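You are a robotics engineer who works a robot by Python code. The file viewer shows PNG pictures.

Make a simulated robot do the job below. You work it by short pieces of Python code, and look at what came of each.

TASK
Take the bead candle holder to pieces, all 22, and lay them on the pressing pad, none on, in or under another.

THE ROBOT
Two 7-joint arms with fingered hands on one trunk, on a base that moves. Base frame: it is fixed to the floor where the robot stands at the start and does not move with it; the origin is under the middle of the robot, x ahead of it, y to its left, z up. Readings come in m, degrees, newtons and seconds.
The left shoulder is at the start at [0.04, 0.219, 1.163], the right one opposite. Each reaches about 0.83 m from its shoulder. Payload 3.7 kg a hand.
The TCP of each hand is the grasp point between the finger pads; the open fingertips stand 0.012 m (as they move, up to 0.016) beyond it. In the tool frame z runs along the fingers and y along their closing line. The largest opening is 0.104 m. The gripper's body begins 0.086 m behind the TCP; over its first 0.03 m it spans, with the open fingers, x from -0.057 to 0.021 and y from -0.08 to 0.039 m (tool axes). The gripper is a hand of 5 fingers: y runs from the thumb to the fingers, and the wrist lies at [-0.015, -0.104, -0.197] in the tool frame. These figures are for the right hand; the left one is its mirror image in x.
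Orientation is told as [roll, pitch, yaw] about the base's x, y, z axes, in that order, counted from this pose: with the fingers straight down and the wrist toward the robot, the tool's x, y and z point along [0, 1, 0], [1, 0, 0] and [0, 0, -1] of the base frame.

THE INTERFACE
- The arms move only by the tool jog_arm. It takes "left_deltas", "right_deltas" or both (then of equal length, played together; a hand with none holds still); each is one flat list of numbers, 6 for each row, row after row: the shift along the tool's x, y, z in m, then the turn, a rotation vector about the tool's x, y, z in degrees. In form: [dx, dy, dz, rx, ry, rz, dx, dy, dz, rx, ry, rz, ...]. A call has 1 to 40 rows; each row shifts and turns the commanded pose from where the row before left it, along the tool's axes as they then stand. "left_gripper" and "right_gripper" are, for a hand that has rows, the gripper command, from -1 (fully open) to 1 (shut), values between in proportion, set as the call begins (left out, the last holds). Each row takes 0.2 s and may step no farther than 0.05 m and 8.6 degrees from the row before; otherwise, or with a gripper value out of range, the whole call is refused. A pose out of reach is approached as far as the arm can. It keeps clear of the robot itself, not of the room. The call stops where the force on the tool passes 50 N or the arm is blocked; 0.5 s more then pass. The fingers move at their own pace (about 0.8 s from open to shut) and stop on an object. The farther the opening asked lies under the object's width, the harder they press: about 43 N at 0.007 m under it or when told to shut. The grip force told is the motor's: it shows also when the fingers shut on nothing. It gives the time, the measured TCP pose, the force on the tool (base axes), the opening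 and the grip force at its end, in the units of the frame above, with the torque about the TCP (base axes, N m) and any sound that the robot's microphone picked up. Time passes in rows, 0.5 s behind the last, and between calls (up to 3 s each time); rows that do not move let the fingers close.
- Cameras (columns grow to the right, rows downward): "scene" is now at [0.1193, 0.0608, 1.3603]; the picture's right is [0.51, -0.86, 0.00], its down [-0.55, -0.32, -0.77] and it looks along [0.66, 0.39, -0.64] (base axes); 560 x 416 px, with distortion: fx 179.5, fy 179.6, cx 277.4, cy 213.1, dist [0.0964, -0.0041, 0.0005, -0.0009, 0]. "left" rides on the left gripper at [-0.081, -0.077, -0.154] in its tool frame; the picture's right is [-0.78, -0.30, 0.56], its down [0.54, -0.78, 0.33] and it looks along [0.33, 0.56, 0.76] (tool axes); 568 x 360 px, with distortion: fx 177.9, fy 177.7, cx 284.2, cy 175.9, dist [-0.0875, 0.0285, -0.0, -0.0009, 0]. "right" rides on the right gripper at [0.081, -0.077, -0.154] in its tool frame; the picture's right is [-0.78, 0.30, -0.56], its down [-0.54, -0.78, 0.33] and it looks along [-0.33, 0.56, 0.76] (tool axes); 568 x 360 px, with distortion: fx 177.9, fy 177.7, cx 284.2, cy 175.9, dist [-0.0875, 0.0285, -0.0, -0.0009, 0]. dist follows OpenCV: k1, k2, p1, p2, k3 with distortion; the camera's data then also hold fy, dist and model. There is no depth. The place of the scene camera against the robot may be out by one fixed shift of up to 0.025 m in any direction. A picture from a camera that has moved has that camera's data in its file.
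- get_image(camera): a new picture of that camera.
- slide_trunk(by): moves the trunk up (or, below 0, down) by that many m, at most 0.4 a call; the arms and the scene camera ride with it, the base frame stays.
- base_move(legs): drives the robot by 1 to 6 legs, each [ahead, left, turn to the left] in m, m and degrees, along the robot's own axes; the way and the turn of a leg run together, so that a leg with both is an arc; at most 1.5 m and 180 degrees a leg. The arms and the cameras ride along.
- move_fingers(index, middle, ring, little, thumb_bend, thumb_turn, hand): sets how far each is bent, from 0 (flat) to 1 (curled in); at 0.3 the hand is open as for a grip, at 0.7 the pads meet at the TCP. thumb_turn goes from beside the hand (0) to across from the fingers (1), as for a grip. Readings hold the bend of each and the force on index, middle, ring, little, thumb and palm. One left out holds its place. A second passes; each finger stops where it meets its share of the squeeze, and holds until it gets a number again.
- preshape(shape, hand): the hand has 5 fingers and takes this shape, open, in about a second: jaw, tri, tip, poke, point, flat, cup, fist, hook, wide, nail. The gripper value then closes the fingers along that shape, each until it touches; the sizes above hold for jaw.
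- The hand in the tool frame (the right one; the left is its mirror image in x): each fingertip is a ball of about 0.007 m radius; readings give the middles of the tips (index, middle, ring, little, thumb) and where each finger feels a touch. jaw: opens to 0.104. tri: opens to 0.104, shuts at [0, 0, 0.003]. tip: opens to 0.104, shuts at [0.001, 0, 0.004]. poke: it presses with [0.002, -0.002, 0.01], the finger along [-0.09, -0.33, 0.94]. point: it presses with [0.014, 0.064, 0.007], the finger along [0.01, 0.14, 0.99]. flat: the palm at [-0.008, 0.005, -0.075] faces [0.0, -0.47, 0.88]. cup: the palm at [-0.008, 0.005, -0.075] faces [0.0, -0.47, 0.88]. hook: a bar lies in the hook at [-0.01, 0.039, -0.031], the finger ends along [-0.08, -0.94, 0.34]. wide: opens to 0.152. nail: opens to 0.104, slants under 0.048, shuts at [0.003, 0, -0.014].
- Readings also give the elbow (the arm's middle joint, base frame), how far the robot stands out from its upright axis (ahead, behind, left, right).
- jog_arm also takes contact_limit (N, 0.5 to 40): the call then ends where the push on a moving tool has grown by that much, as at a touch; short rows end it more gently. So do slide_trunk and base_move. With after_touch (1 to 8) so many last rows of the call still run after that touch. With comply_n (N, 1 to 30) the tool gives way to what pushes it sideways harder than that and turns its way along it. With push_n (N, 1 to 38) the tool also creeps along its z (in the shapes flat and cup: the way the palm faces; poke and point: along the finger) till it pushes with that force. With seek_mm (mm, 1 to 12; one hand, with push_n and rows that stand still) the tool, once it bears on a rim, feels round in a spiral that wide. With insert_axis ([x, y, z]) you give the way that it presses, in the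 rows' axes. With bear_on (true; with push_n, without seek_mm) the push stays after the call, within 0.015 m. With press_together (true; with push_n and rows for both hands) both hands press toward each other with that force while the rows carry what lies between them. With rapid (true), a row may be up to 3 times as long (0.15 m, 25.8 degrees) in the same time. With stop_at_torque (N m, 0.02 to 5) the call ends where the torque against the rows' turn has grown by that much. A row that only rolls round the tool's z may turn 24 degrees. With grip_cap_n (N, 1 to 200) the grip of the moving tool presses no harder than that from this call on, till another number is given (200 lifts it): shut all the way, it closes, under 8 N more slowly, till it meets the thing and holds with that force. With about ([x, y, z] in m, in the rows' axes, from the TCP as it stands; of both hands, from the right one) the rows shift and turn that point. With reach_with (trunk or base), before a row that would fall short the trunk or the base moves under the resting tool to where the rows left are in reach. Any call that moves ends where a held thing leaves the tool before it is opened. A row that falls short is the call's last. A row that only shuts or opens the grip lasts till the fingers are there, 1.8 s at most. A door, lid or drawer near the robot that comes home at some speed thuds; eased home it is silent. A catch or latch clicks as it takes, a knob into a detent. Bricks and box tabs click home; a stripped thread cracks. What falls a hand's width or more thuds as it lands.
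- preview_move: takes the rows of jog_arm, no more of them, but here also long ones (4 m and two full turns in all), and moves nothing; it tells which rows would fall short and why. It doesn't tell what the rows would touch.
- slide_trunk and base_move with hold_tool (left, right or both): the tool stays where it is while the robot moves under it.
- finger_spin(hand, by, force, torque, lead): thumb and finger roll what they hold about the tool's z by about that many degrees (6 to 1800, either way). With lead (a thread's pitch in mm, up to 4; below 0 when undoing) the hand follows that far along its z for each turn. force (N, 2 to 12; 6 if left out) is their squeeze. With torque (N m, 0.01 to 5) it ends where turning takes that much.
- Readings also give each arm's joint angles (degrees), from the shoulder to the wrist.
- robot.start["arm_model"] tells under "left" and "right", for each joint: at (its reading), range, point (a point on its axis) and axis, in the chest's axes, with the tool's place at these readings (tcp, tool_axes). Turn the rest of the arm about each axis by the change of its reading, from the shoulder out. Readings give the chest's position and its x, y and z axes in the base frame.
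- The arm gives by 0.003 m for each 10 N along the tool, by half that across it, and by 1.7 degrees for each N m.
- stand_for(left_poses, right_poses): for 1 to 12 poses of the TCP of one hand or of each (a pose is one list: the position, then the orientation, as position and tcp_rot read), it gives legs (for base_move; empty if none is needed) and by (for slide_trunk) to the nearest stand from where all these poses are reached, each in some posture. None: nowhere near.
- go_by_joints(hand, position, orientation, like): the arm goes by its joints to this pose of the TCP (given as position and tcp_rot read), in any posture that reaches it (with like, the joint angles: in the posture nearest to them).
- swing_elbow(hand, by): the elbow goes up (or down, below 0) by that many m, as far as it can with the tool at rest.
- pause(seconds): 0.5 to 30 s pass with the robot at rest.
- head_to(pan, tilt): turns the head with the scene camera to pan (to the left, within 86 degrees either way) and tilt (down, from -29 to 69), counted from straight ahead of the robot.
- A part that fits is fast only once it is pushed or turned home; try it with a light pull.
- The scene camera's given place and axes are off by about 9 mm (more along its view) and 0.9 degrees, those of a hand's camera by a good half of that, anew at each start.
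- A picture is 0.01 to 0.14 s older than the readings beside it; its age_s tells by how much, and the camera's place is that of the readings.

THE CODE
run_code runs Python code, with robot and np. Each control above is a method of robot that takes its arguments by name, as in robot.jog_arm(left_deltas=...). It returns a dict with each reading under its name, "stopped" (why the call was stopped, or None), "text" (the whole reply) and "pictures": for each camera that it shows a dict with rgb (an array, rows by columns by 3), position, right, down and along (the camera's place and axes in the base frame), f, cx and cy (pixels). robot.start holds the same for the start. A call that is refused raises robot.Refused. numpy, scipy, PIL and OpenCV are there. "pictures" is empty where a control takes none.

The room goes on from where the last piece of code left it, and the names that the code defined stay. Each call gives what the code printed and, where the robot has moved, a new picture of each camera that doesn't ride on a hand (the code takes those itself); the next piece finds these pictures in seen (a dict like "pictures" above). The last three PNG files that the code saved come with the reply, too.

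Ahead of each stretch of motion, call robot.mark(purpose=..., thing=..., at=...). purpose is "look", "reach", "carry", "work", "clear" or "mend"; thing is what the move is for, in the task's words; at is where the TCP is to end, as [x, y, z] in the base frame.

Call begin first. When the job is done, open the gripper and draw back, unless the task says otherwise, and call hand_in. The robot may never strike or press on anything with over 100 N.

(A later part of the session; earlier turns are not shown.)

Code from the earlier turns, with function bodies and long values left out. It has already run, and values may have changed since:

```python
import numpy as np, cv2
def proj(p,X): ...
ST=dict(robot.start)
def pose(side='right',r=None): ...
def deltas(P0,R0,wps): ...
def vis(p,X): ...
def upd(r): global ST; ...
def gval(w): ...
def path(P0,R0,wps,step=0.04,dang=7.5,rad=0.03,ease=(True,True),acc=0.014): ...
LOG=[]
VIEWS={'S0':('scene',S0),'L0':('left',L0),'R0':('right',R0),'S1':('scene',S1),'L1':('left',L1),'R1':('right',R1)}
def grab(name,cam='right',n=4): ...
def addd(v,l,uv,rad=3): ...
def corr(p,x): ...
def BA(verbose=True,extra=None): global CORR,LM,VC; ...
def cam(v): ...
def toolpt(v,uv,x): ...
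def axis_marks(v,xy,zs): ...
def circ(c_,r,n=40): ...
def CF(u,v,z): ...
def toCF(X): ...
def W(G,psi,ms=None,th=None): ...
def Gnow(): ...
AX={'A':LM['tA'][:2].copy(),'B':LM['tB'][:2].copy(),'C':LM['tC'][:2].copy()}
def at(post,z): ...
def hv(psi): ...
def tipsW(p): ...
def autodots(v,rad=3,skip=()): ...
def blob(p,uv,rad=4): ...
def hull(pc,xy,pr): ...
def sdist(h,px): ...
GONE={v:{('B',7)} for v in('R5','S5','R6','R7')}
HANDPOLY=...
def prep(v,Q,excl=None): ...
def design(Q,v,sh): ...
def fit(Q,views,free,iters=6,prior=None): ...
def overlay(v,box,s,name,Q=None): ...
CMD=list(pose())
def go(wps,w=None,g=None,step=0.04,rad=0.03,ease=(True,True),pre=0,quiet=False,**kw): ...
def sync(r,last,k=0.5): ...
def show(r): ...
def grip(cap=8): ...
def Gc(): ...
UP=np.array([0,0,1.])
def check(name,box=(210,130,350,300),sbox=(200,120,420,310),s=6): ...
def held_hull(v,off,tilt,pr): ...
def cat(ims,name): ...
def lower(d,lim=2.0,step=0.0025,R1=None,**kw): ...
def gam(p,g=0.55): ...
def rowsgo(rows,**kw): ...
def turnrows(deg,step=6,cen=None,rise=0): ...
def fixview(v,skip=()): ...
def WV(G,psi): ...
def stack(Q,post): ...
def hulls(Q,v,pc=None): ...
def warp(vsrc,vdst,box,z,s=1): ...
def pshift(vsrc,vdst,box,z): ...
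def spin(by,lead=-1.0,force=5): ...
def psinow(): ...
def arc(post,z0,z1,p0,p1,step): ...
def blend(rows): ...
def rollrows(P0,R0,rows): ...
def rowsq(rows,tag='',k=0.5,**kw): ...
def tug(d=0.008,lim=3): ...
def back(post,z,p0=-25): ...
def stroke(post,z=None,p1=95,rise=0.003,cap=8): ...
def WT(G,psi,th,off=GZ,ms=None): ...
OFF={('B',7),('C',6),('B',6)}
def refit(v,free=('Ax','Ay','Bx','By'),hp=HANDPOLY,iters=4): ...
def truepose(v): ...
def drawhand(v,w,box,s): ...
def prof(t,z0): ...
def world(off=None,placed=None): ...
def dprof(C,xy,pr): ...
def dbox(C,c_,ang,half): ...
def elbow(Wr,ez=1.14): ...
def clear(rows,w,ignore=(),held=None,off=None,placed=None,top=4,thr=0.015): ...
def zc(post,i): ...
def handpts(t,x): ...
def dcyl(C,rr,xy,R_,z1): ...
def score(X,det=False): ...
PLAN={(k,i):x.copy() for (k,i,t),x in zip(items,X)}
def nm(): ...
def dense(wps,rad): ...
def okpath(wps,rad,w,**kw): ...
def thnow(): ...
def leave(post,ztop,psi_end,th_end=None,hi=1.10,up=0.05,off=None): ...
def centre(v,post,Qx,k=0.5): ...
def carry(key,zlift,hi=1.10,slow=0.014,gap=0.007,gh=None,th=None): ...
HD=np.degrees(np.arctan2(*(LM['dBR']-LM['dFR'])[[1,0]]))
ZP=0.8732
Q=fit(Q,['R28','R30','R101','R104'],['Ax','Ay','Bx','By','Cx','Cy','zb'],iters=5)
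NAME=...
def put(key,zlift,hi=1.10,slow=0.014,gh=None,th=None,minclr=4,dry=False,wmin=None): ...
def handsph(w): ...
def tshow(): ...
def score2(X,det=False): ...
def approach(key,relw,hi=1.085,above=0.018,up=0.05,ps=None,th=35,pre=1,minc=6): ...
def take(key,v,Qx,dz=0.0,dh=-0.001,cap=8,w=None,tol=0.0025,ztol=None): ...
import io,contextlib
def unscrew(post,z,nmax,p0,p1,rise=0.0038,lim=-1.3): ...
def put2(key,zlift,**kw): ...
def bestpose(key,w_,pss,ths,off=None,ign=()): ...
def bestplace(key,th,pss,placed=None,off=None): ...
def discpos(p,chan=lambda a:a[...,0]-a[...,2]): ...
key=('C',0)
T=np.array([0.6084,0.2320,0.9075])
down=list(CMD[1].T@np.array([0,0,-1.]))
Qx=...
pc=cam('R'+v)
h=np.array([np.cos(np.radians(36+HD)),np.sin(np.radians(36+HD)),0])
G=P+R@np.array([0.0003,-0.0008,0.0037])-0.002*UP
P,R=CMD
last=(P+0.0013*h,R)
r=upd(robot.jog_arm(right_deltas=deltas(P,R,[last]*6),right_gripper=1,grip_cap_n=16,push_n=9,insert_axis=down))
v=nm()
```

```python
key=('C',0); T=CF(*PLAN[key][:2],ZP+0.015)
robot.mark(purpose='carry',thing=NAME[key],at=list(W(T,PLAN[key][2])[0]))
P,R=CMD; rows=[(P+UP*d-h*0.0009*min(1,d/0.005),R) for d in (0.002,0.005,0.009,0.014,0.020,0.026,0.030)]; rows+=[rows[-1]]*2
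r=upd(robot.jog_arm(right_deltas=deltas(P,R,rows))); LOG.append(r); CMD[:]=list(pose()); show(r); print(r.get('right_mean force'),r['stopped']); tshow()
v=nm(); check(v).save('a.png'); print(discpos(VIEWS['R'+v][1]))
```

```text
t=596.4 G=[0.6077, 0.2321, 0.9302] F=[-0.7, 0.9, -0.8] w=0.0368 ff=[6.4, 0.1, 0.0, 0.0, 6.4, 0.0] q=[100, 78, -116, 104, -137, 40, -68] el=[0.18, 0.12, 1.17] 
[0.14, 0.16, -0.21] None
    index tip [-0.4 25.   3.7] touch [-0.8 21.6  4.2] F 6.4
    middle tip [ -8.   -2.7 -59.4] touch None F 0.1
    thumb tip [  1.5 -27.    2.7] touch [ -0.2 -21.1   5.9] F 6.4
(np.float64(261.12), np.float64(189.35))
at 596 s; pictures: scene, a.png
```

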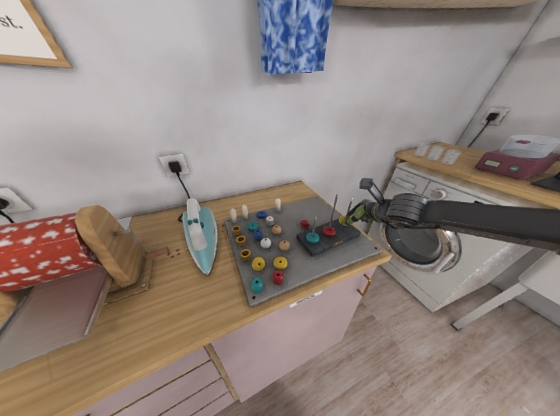

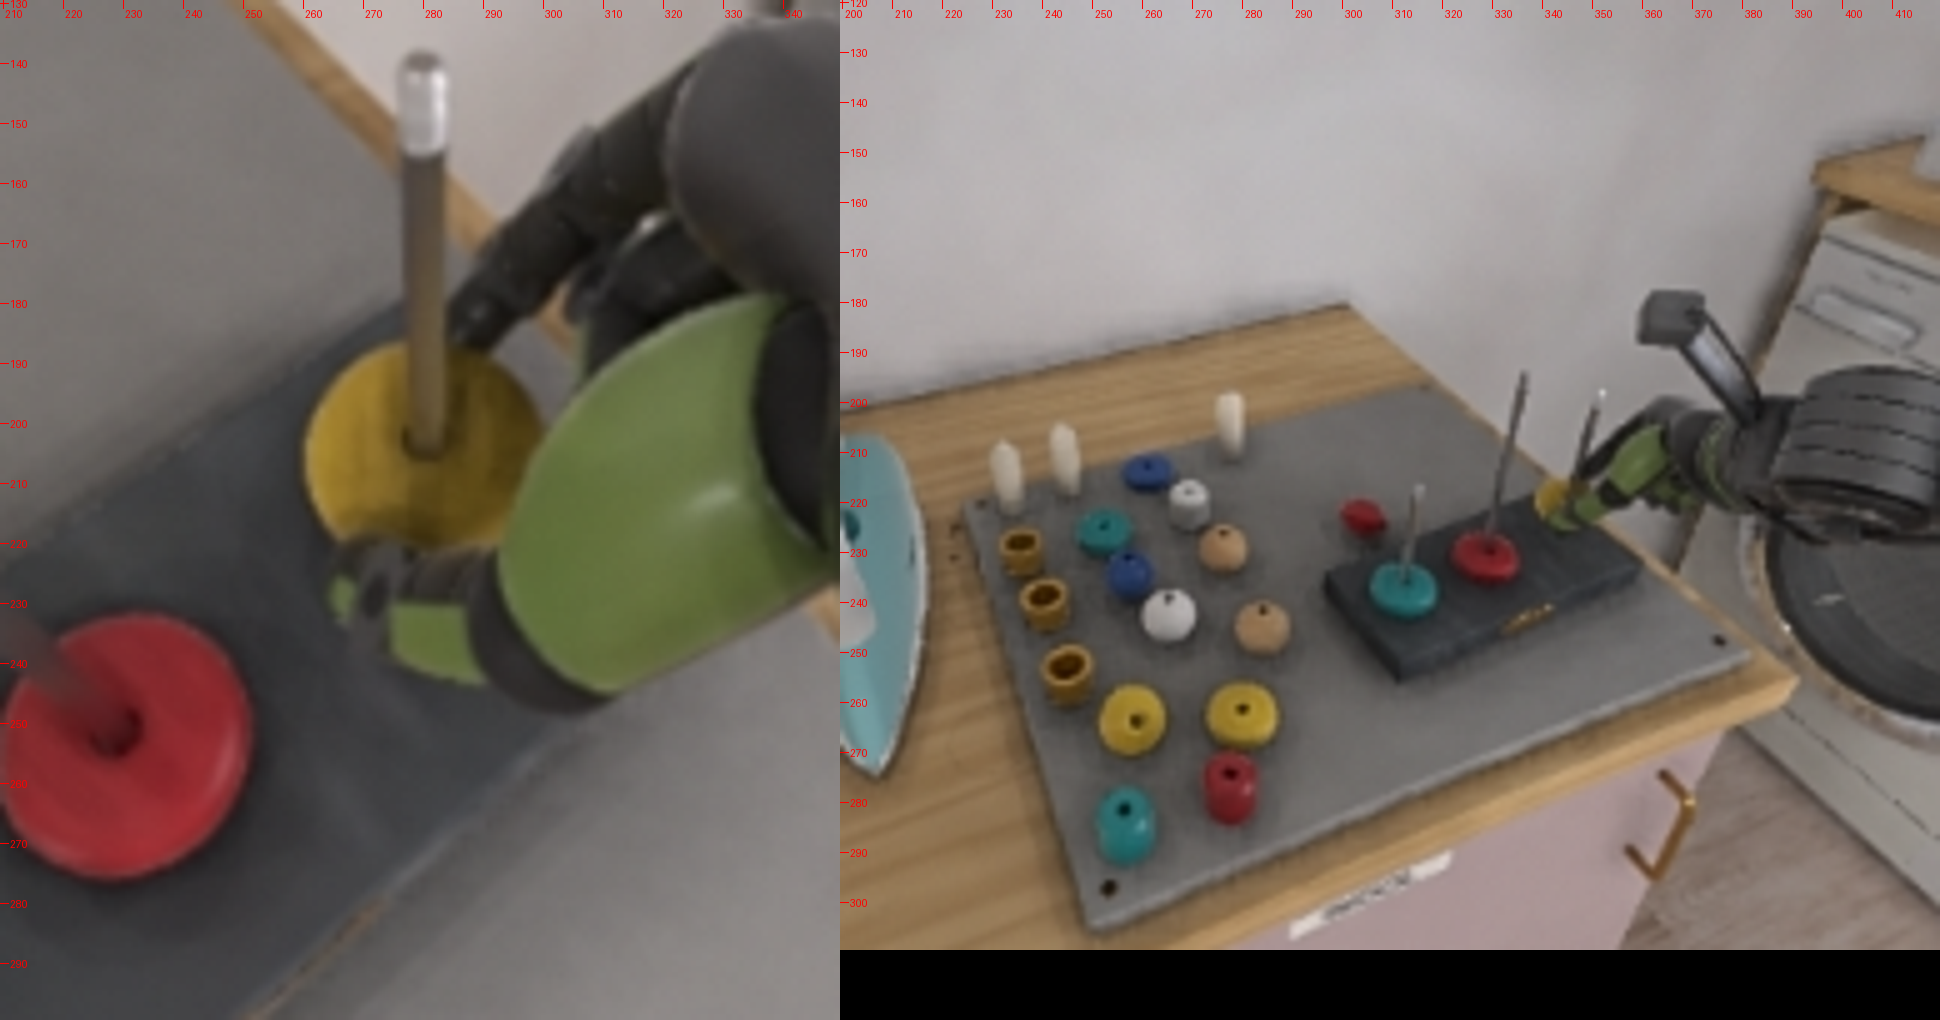

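```python
robot.mark(purpose='mend',thing=NAME[('C',0)],at=list(W(np.r_[0.6080,0.2320,0.906],36,th=35)[0]))
G=Gnow(); r=go([W(np.r_[G[:2],0.9095],36,th=35)],step=0.008); assert not r['stopped']; tshow()
G=Gnow(); P,R=CMD; last=(P+np.r_[0.5*(np.array([0.6081,0.2320])-G[:2]),0.9057-G[2]],R)
r=upd(robot.jog_arm(right_deltas=deltas(P,R,[(P,R),last]),right_gripper=gval(0.048))); LOG.append(r); sync(r,last,0.5); show(r)
v=nm(); check(v).save('a.png'); print(discpos(VIEWS['R'+v][1]))
```

```text
rows 3 err mm [-0.6  0.1 -0.7] deg [-0.3  0.   0.1] t=597.4 G=[0.6071, 0.2322, 0.9088] F=[1.0, 0.4, 0.0] w=0.0368 ff=[6.5, 0.0, 0.1, 0.1, 6.5, 0.1] q=[97, 77, -116, 103, -141, 38, -64] el=[0.19, 0.12, 1.16] 
    index tip [-0.4 25.   3.7] touch [-1.8 21.7  3.8] F 6.5
    middle tip [ -8.   -2.7 -59.4] touch None F 0.0
    thumb tip [  1.5 -27.    2.7] touch [  0.1 -20.8   4.9] F 6.5
t=598.9 G=[0.609, 0.2309, 0.9058] F=[0.2, -0.7, 0.2] w=0.0481 ff=[0.0, 0.0, 0.0, 0.1, 0.1, 0.0] q=[96, 77, -116, 103, -141, 38, -63] el=[0.19, 0.12, 1.16] 
(np.float64(261.27), np.float64(189.95))
at 599 s; pictures: scene, a.png
```

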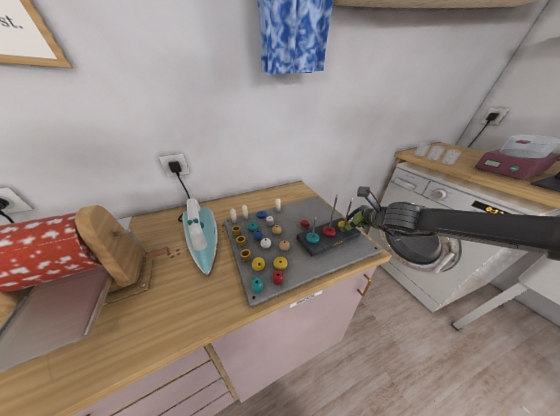

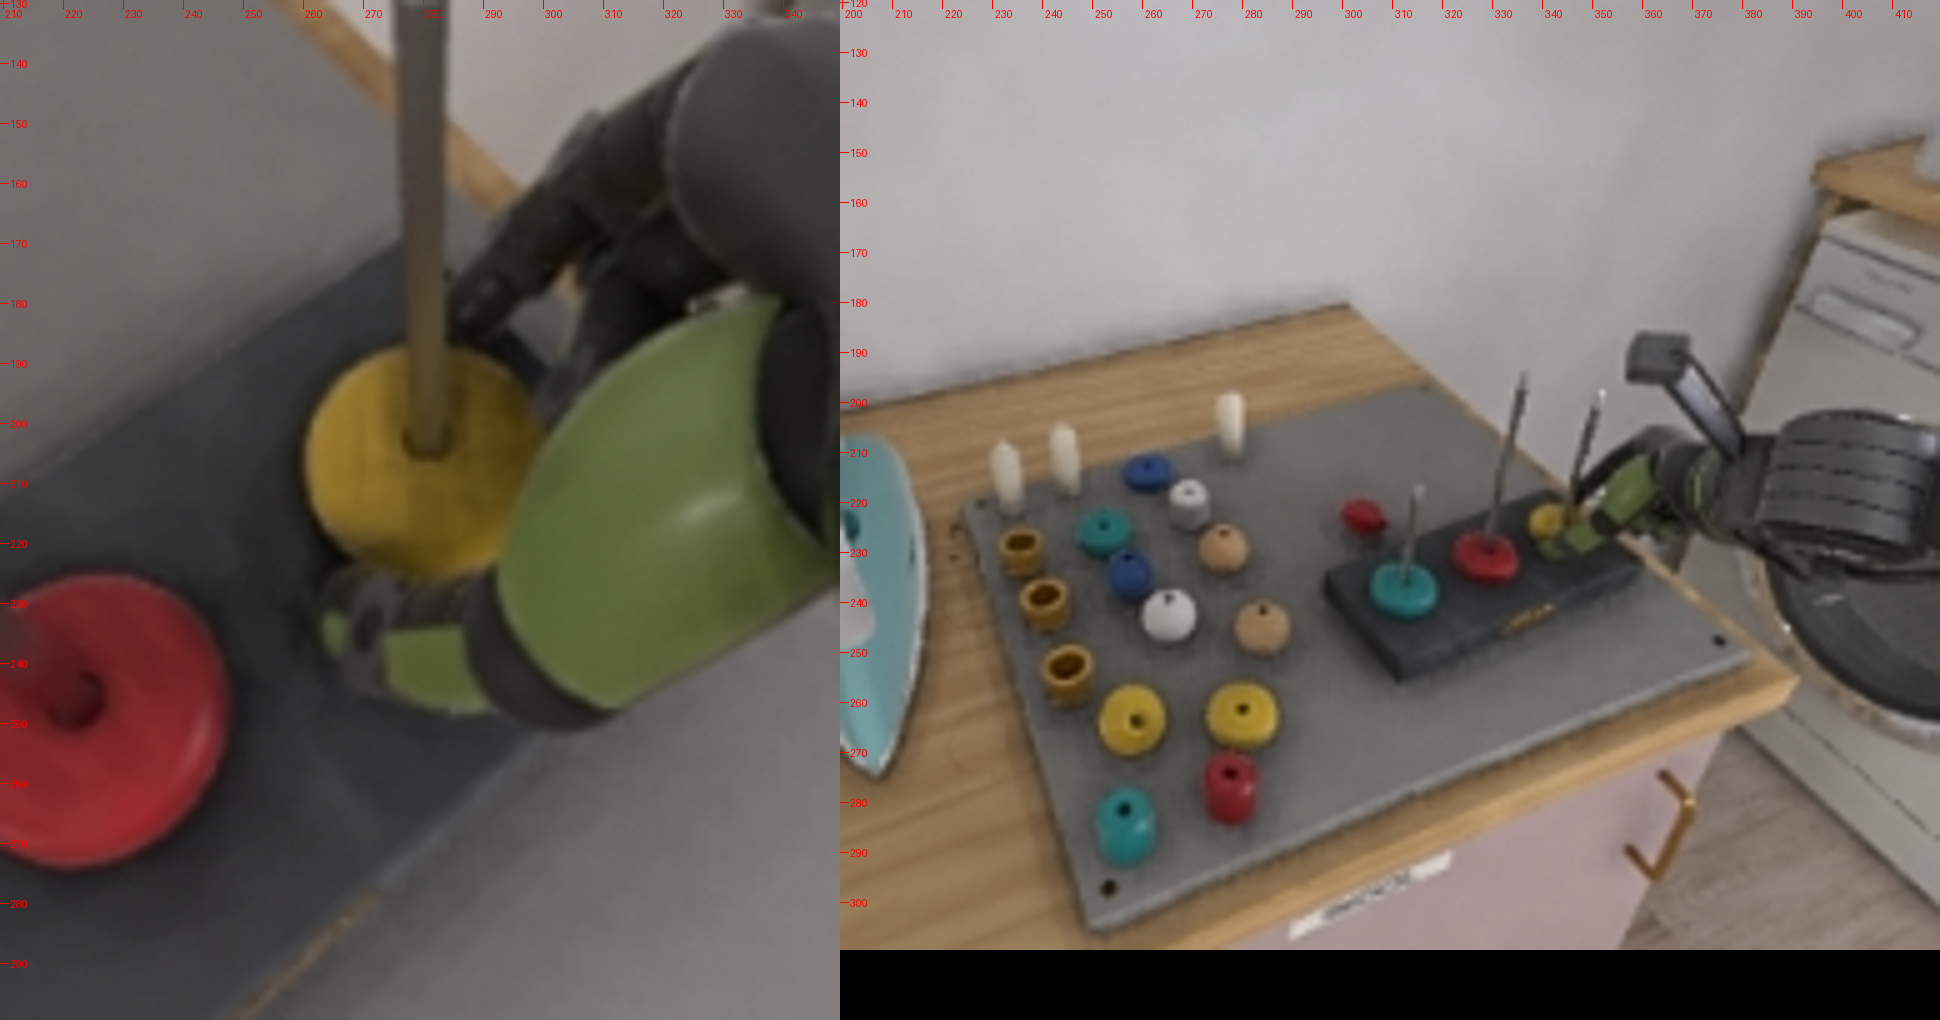

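```python
P,R=CMD; last=(P+np.array([-0.0007,0.0007,-0.0009]),R)
r=upd(robot.jog_arm(right_deltas=deltas(P,R,[last]*5),right_gripper=1,grip_cap_n=12)); LOG.append(r); sync(r,last,0.5); show(r); print(r.get('right_mean force')); tshow()
def hole(p):
    a=p['rgb'].astype(float); g=a[196:210,273:288].sum(2); return None
v=nm(); check(v).save('a.png'); print(discpos(VIEWS['R'+v][1]))
def wedge():
    t=ST['right_touch']; f=np.array(ST['right_fingertips']); R=pose()[1]
    return [round(float((R@(np.array(t[j])-f[j]))[2])*1000,1) if t[j] else None for j in (0,4)]
print(wedge())
```

```text
t=600.4 G=[0.6088, 0.2325, 0.9056] F=[1.2, -0.6, 0.9] w=0.0363 ff=[5.6, 0.0, 0.0, 0.0, 5.3, 0.0] q=[96, 77, -116, 103, -142, 38, -63] el=[0.19, 0.12, 1.16] 
[0.75, -0.26, 0.96]
    index tip [-0.1 25.1  4.3] touch [ 0.4 20.4  3.9] F 5.6
    middle tip [ -8.3  -3.3 -53.9] touch None F 0.0
    thumb tip [  1.1 -26.5   2.8] touch [  0.8 -22.1   4.6] F 5.3
(np.float64(261.15), np.float64(189.32))
[0.6, -1.6]
at 600 s; pictures: scene, a.png
```

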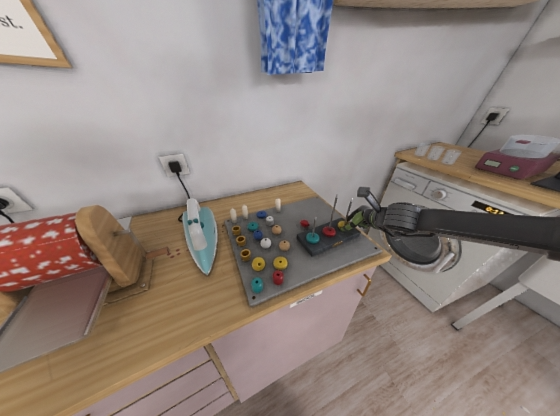

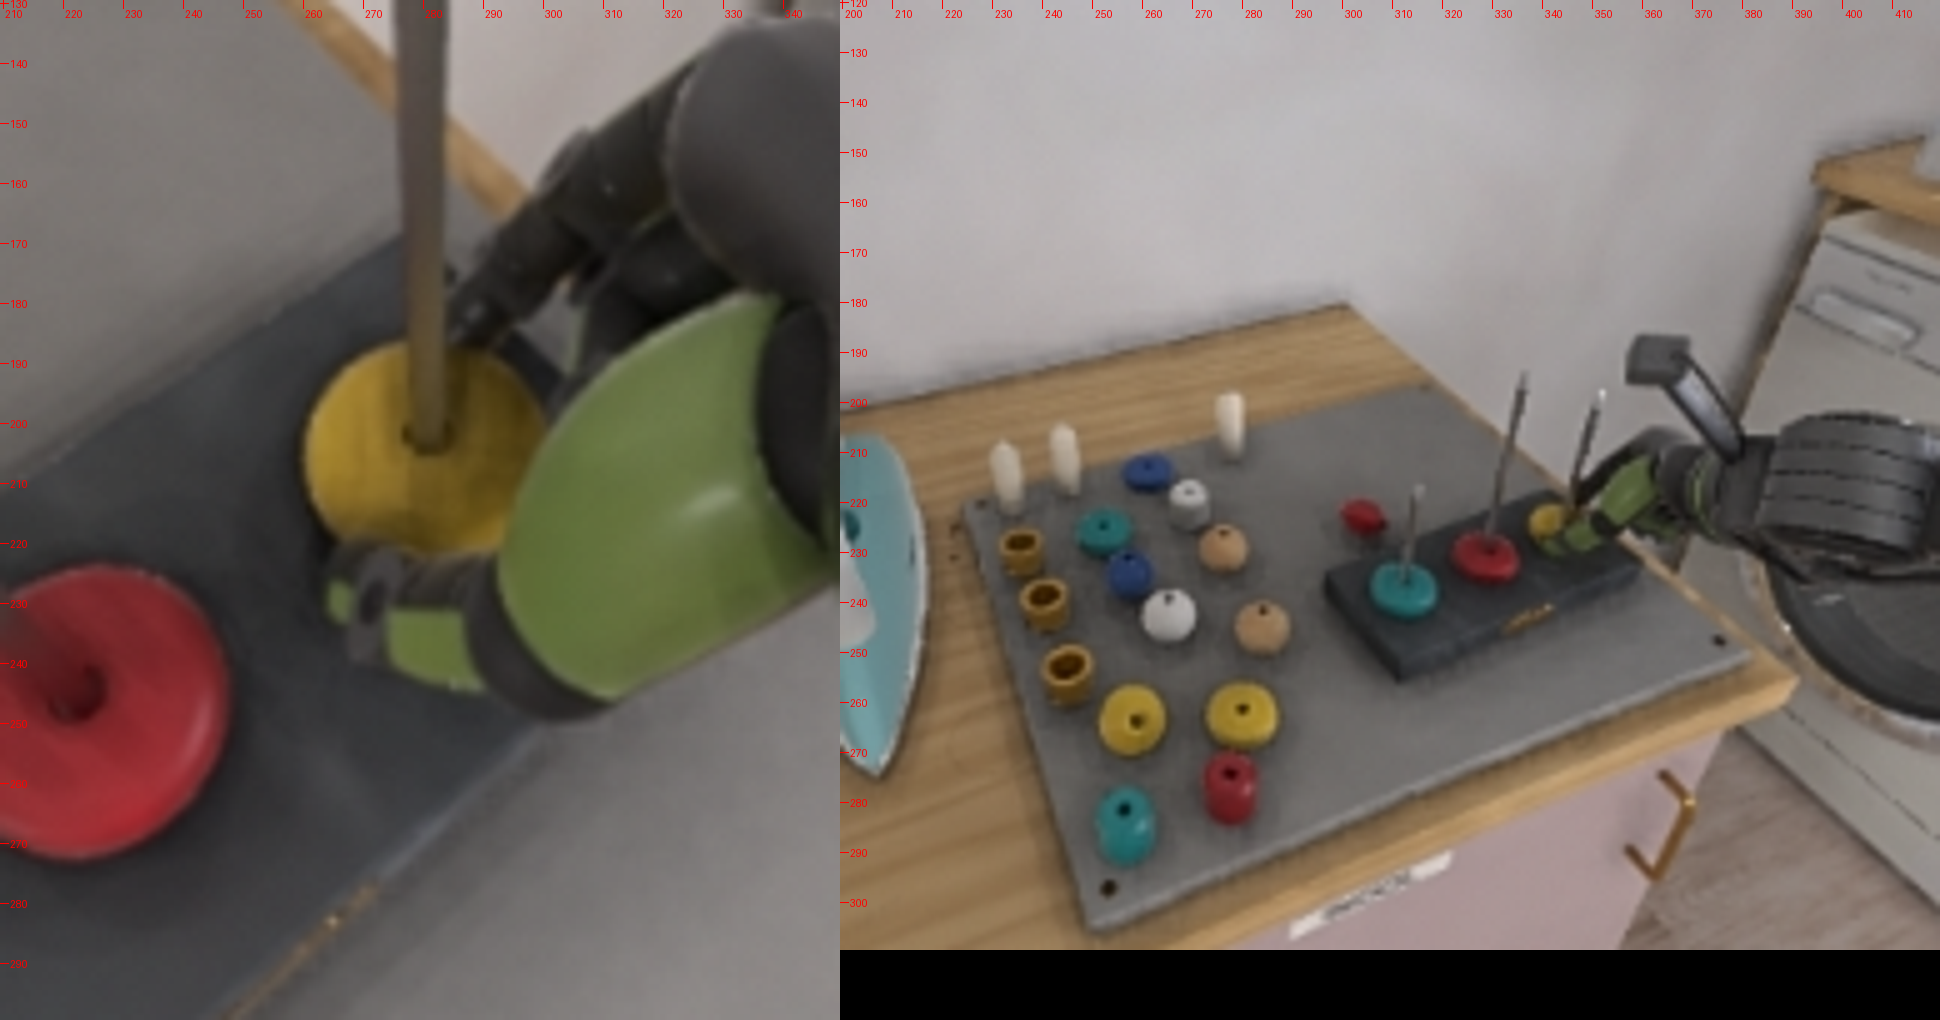

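```python
key=('C',0); T=CF(*PLAN[key][:2],ZP+0.015)
robot.mark(purpose='carry',thing=NAME[key],at=list(W(T,PLAN[key][2])[0]))
def slowlift(d,step=0.003,lim=2.5,shift=np.zeros(3)):
    P,R=CMD; n=int(np.ceil(d/step)); w=np.ones(n+1); w[0]=w[-1]=0.5; s=np.cumsum(w)/w.sum()
    rows=[(P+UP*d*t+shift*min(1,3*t),R) for t in s]; rows+=[rows[-1]]*2
    r=upd(robot.jog_arm(right_deltas=deltas(P,R,rows),contact_limit=lim)); LOG.append(r); sync(r,rows[-1],0.3); show(r); print('   mean',r.get('right_mean force'),'gf',r['right_gripper_force'],'wedge',wedge() if r['right_finger forces'][0]>1 else None); tshow()
    return r
r=slowlift(0.048,shift=-0.0004*h)
v=nm(); check(v).save('a.png'); print(discpos(VIEWS['R'+v][1]))
```

```text
STOP: stopped in row 4 (right hand): the force on the tool changed by as much as was asked; the commanded pose now l t=601.8 G=[0.6087, 0.2327, 0.9139] F=[0.4, -0.8, 4.1] w=0.0274 ff=[3.9, 0.1, 0.0, 0.0, 3.4, 0.0] q=[97, 78, -116, 103, -140, 39, -64] el=[0.19, 0.12, 1.17] 
   mean None gf 4.7 wedge [-5.3, -6.3]
    index tip [-0.2 19.   4.7] touch [-4.3 17.3  8.3] F 3.9
    middle tip [ -8.5  -3.5 -55.7] touch None F 0.1
    thumb tip [  1.  -20.5   3. ] touch [ -2.7 -18.4   8.1] F 3.4
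(np.float64(261.85), np.float64(192.41))
at 602 s; pictures: scene, a.png
```

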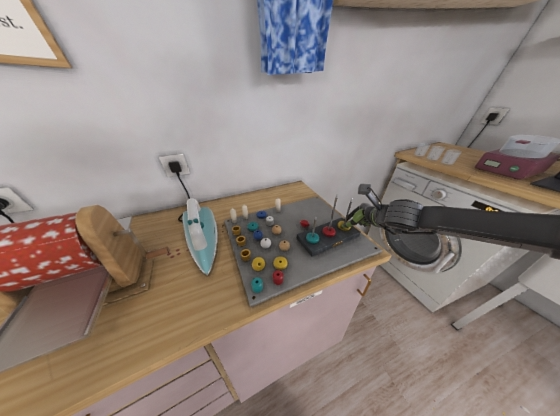

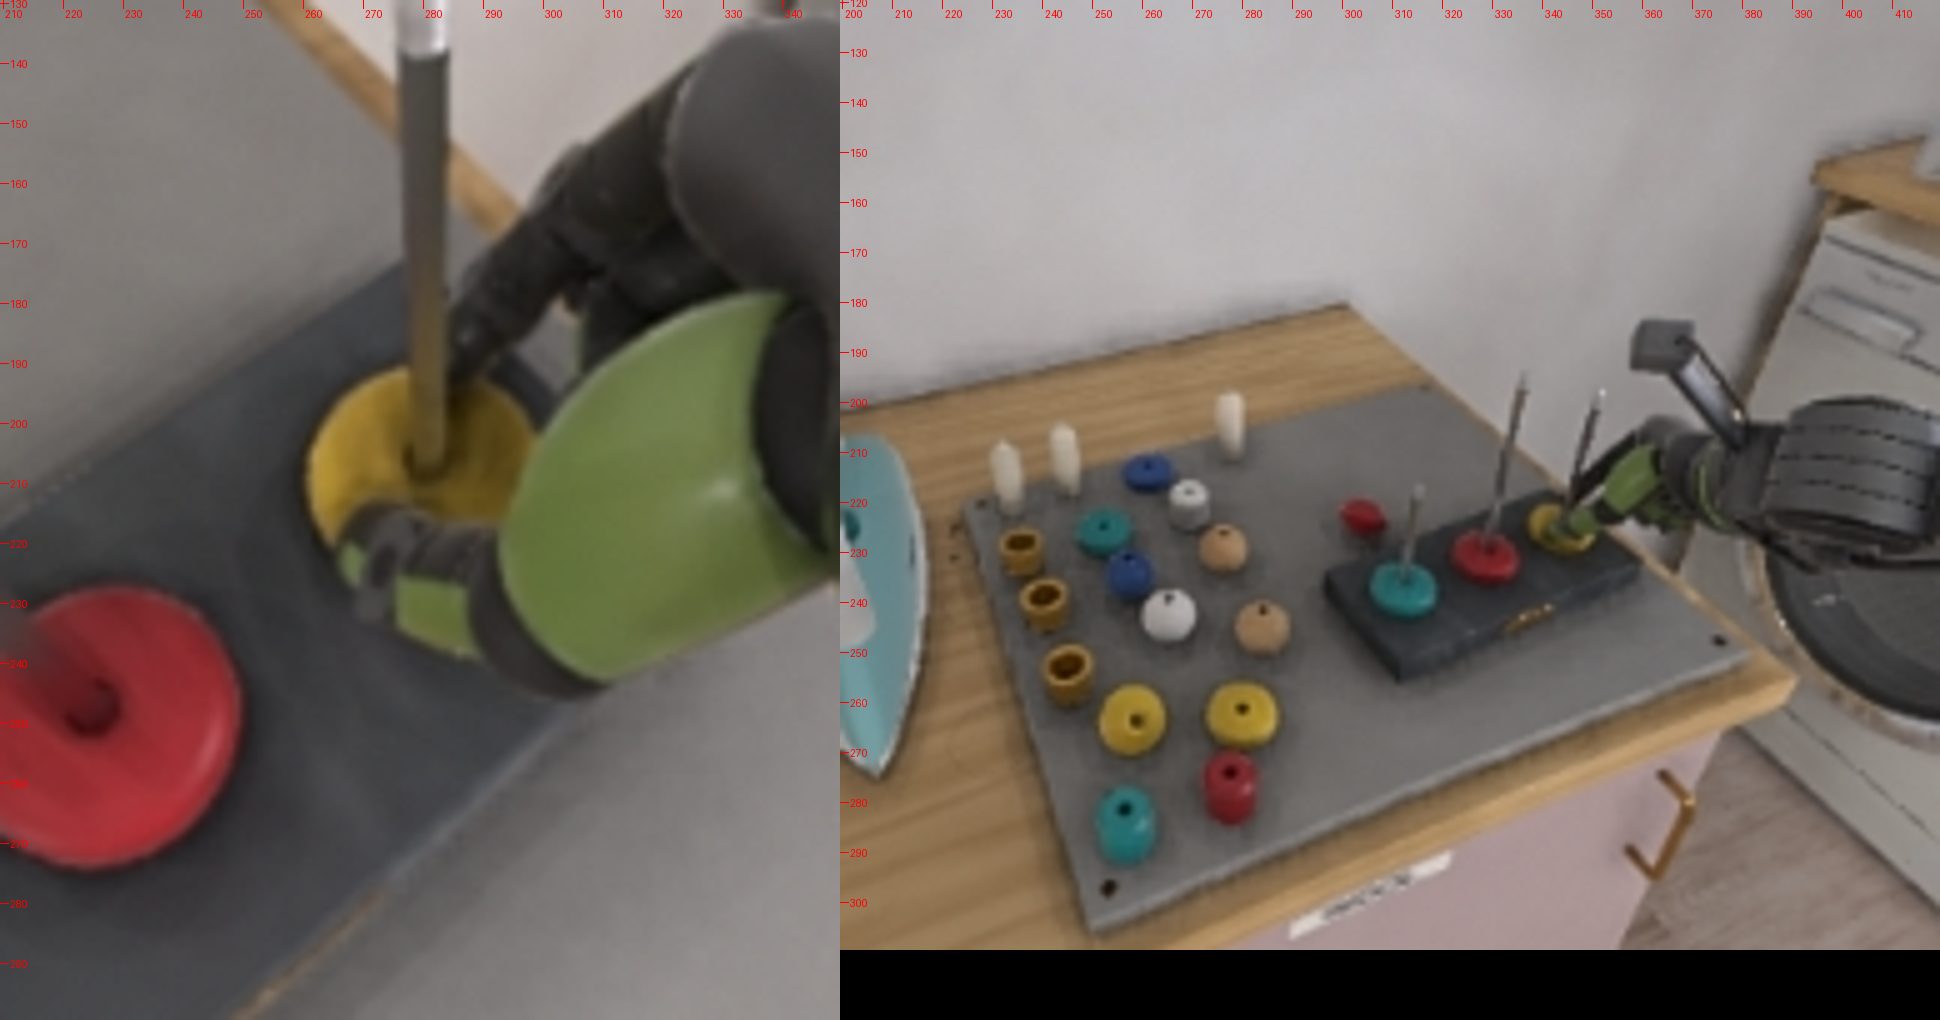

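```python
robot.mark(purpose='mend',thing=NAME[('C',0)],at=list(W(np.r_[0.6080,0.2320,0.9062],36,th=35)[0]))
P,R=CMD; G=Gnow(); d=np.r_[0.6081,0.2319,0.9064]-G
rows=[(P+0.0015*UP,R),(P+0.0015*UP,R),(P+0.5*d,R),(P+d,R)]
r=upd(robot.jog_arm(right_deltas=deltas(P,R,rows),right_gripper=gval(0.048))); LOG.append(r); sync(r,rows[-1],0.5); show(r)
v=nm(); check(v).save('a.png'); print(discpos(VIEWS['R'+v][1]))
```

```text
t=603.1 G=[0.607, 0.2321, 0.9067] F=[0.5, -0.2, 0.8] w=0.0487 ff=[0.0, 0.1, 0.0, 0.0, 0.9, 0.1] q=[96, 77, -116, 103, -142, 38, -63] el=[0.19, 0.12, 1.16] 
(np.float64(260.14), np.float64(188.84))
at 603 s; pictures: scene, a.png
```

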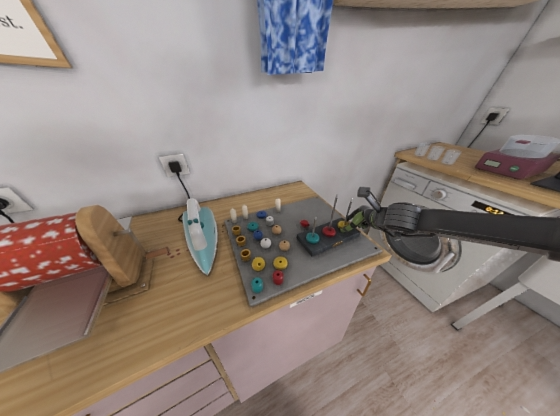

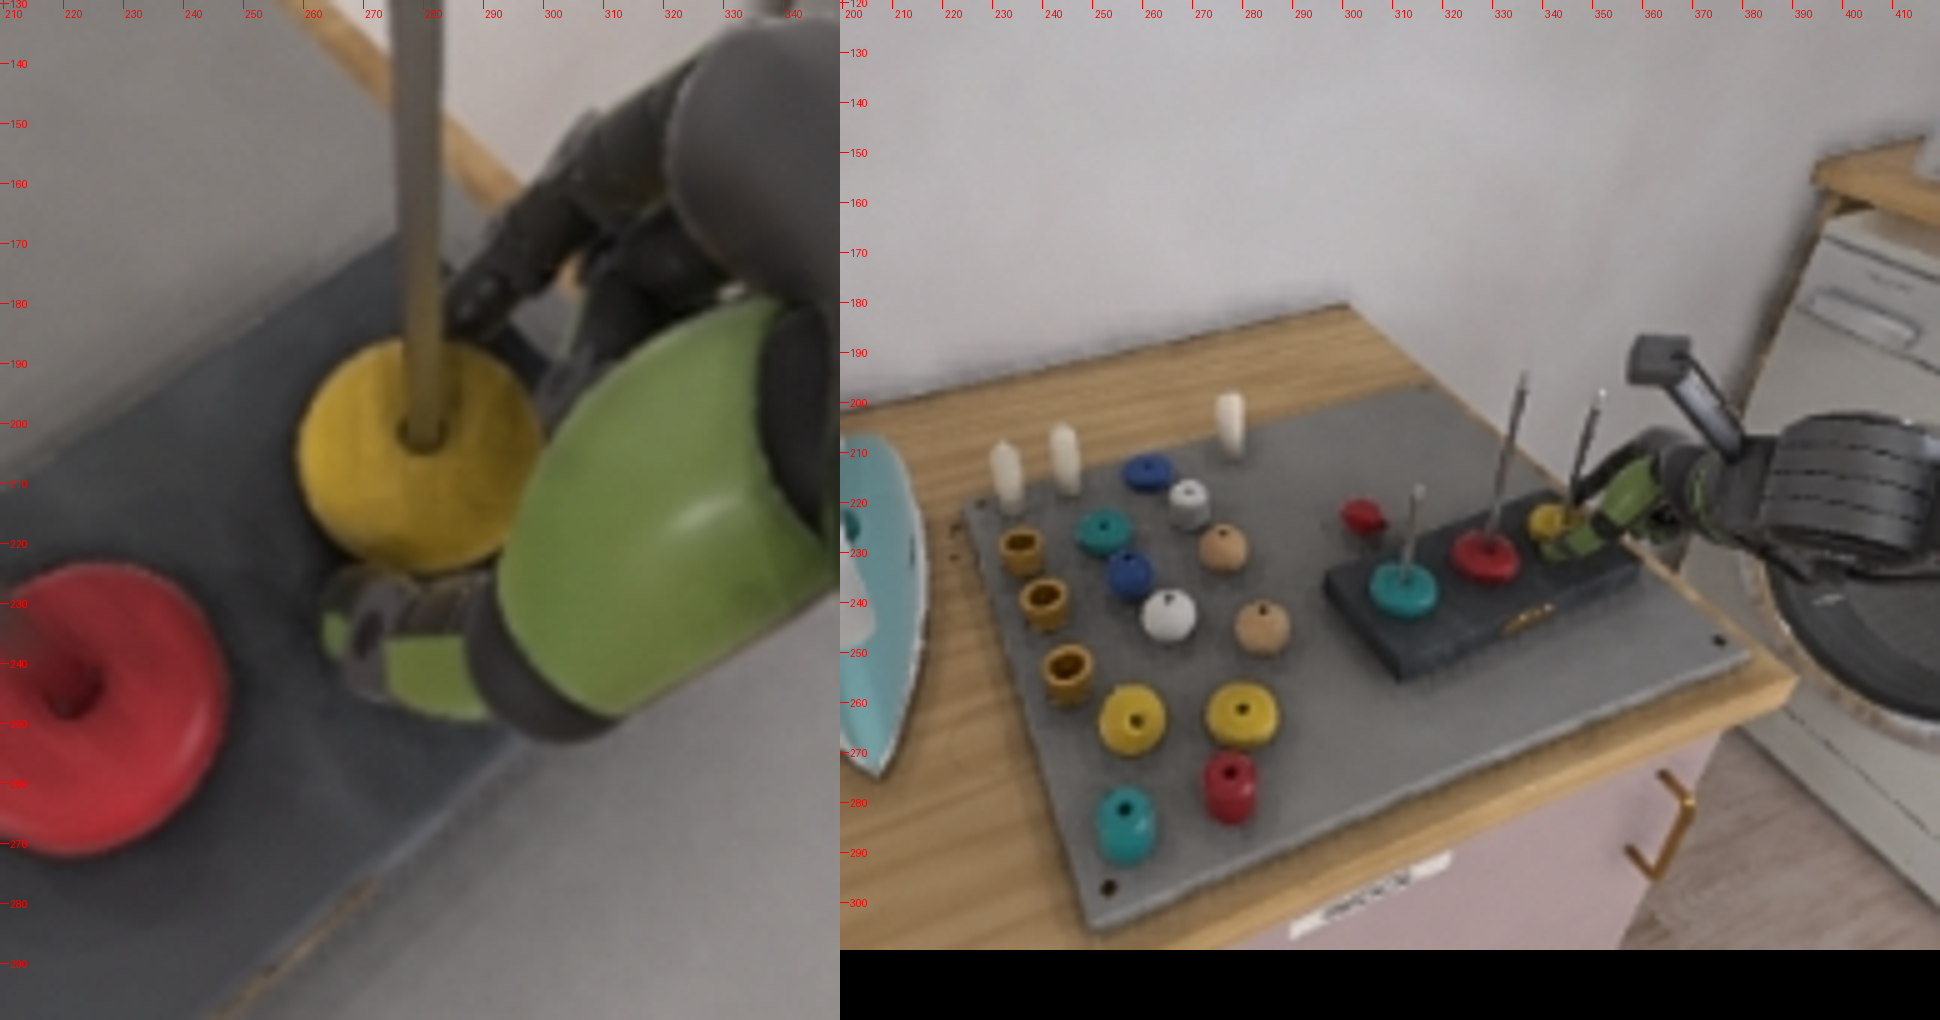

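```python
r=grip(24); tshow(); print('gf',r['right_gripper_force'],'wedge',wedge())
v=nm(); check(v).save('a.png'); print(discpos(VIEWS['R'+v][1]))
```

```text
t=604.2 G=[0.607, 0.2321, 0.9068] F=[-0.8, 0.2, 2.6] w=0.0363 ff=[17.4, 0.0, 0.1, 0.0, 17.9, 0.0] q=[96, 77, -116, 103, -142, 38, -63] el=[0.19, 0.12, 1.16] 
   tips [0.0014, 0.0252, 0.0041] [0.0018, -0.0259, 0.0037]
    index tip [ 1.4 25.2  4.1] touch [ 0.7 20.8  5.2] F 17.4
    middle tip [ -7.8  -2.8 -50.3] touch None F 0.0
    thumb tip [  1.8 -25.9   3.7] touch [  0.  -20.7   4.4] F 17.9
gf 18.3 wedge [-1.3, -1.6]
(np.float64(259.82), np.float64(188.8))
at 604 s; pictures: scene, a.png
```

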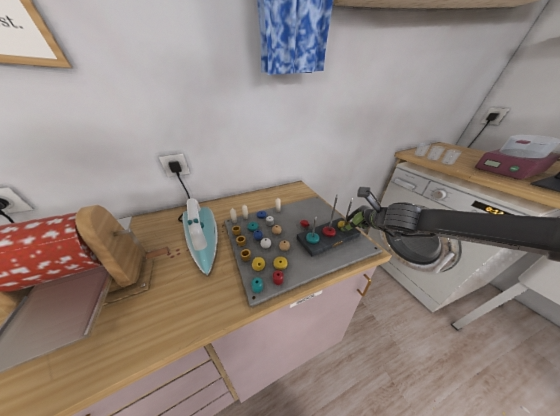

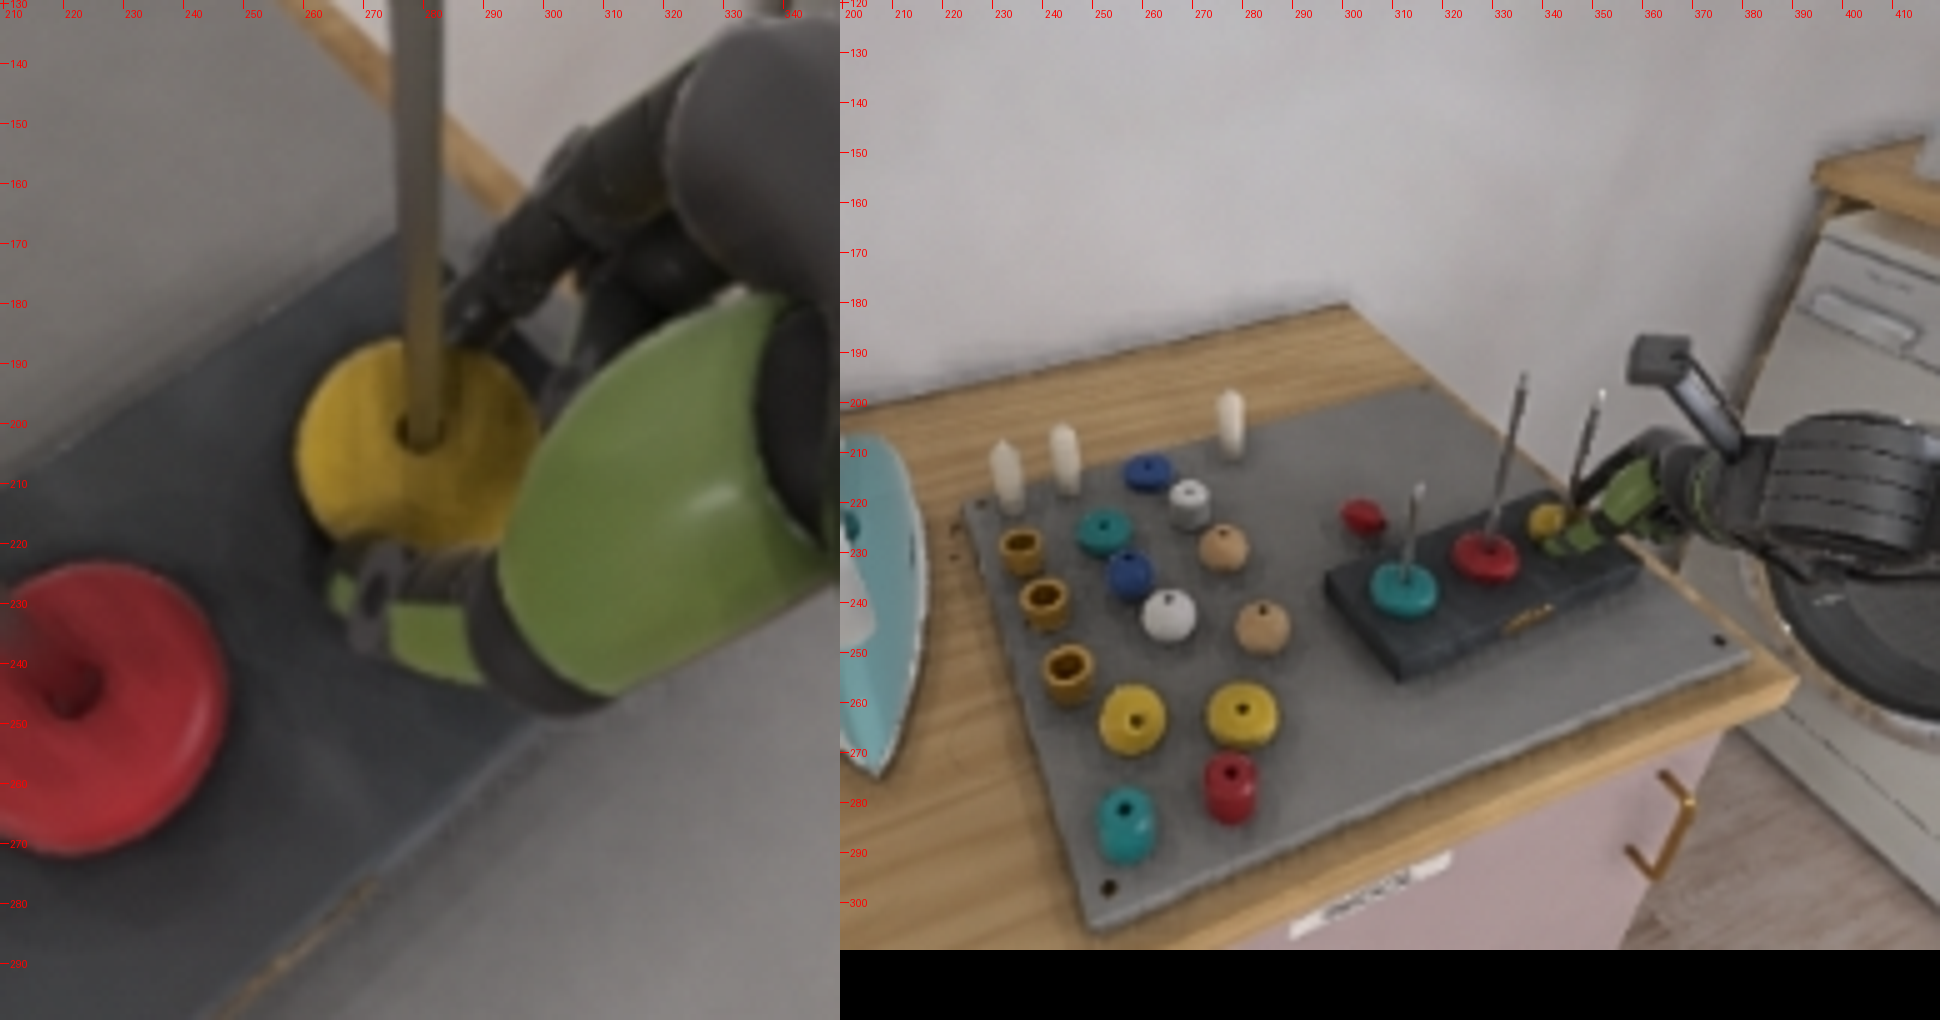

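```python
key=('C',0); T=CF(*PLAN[key][:2],ZP+0.015)
robot.mark(purpose='carry',thing=NAME[key],at=list(W(T,PLAN[key][2])[0]))
def slowlift(d,step=0.003,shift=np.zeros(3),**kw):
    P,R=CMD; n=int(np.ceil(d/step)); w=np.ones(n+1); w[0]=w[-1]=0.5; s=np.cumsum(w)/w.sum()
    rows=[(P+UP*d*t+shift*min(1,d*t/0.004),R) for t in s]; rows+=[rows[-1]]*2
    r=upd(robot.jog_arm(right_deltas=deltas(P,R,rows),**kw)); LOG.append(r); sync(r,rows[-1],0.3); show(r); print('   mean',r.get('right_mean force'),'gf',r['right_gripper_force'],'wedge',wedge() if r['right_finger forces'][0]>1 else None); tshow()
    return r
r=slowlift(0.03,shift=-0.0006*h)
v=nm(); check(v).save('a.png'); print(discpos(VIEWS['R'+v][1]))
```

```text
t=607.3 G=[0.6062, 0.2278, 0.935] F=[-2.4, -3.4, -0.5] w=0.008 ff=[0.1, 0.0, 0.1, 0.0, 0.0, 0.0] q=[99, 79, -114, 104, -136, 41, -69] el=[0.18, 0.12, 1.17] 
   mean [-2.51, -4.03, -0.76] gf 24.8 wedge None
    index tip [4.2 5.2 1.6] touch [ 0.7 20.8  5.2] F 0.1
    middle tip [ -9.4  -3.8 -48.9] touch None F 0.0
    thumb tip [-1.4 -0.2  1.1] touch [  0.  -20.7   4.4] F 0.0
(np.float64(260.64), np.float64(190.22))
at 607 s; pictures: scene, a.png
```

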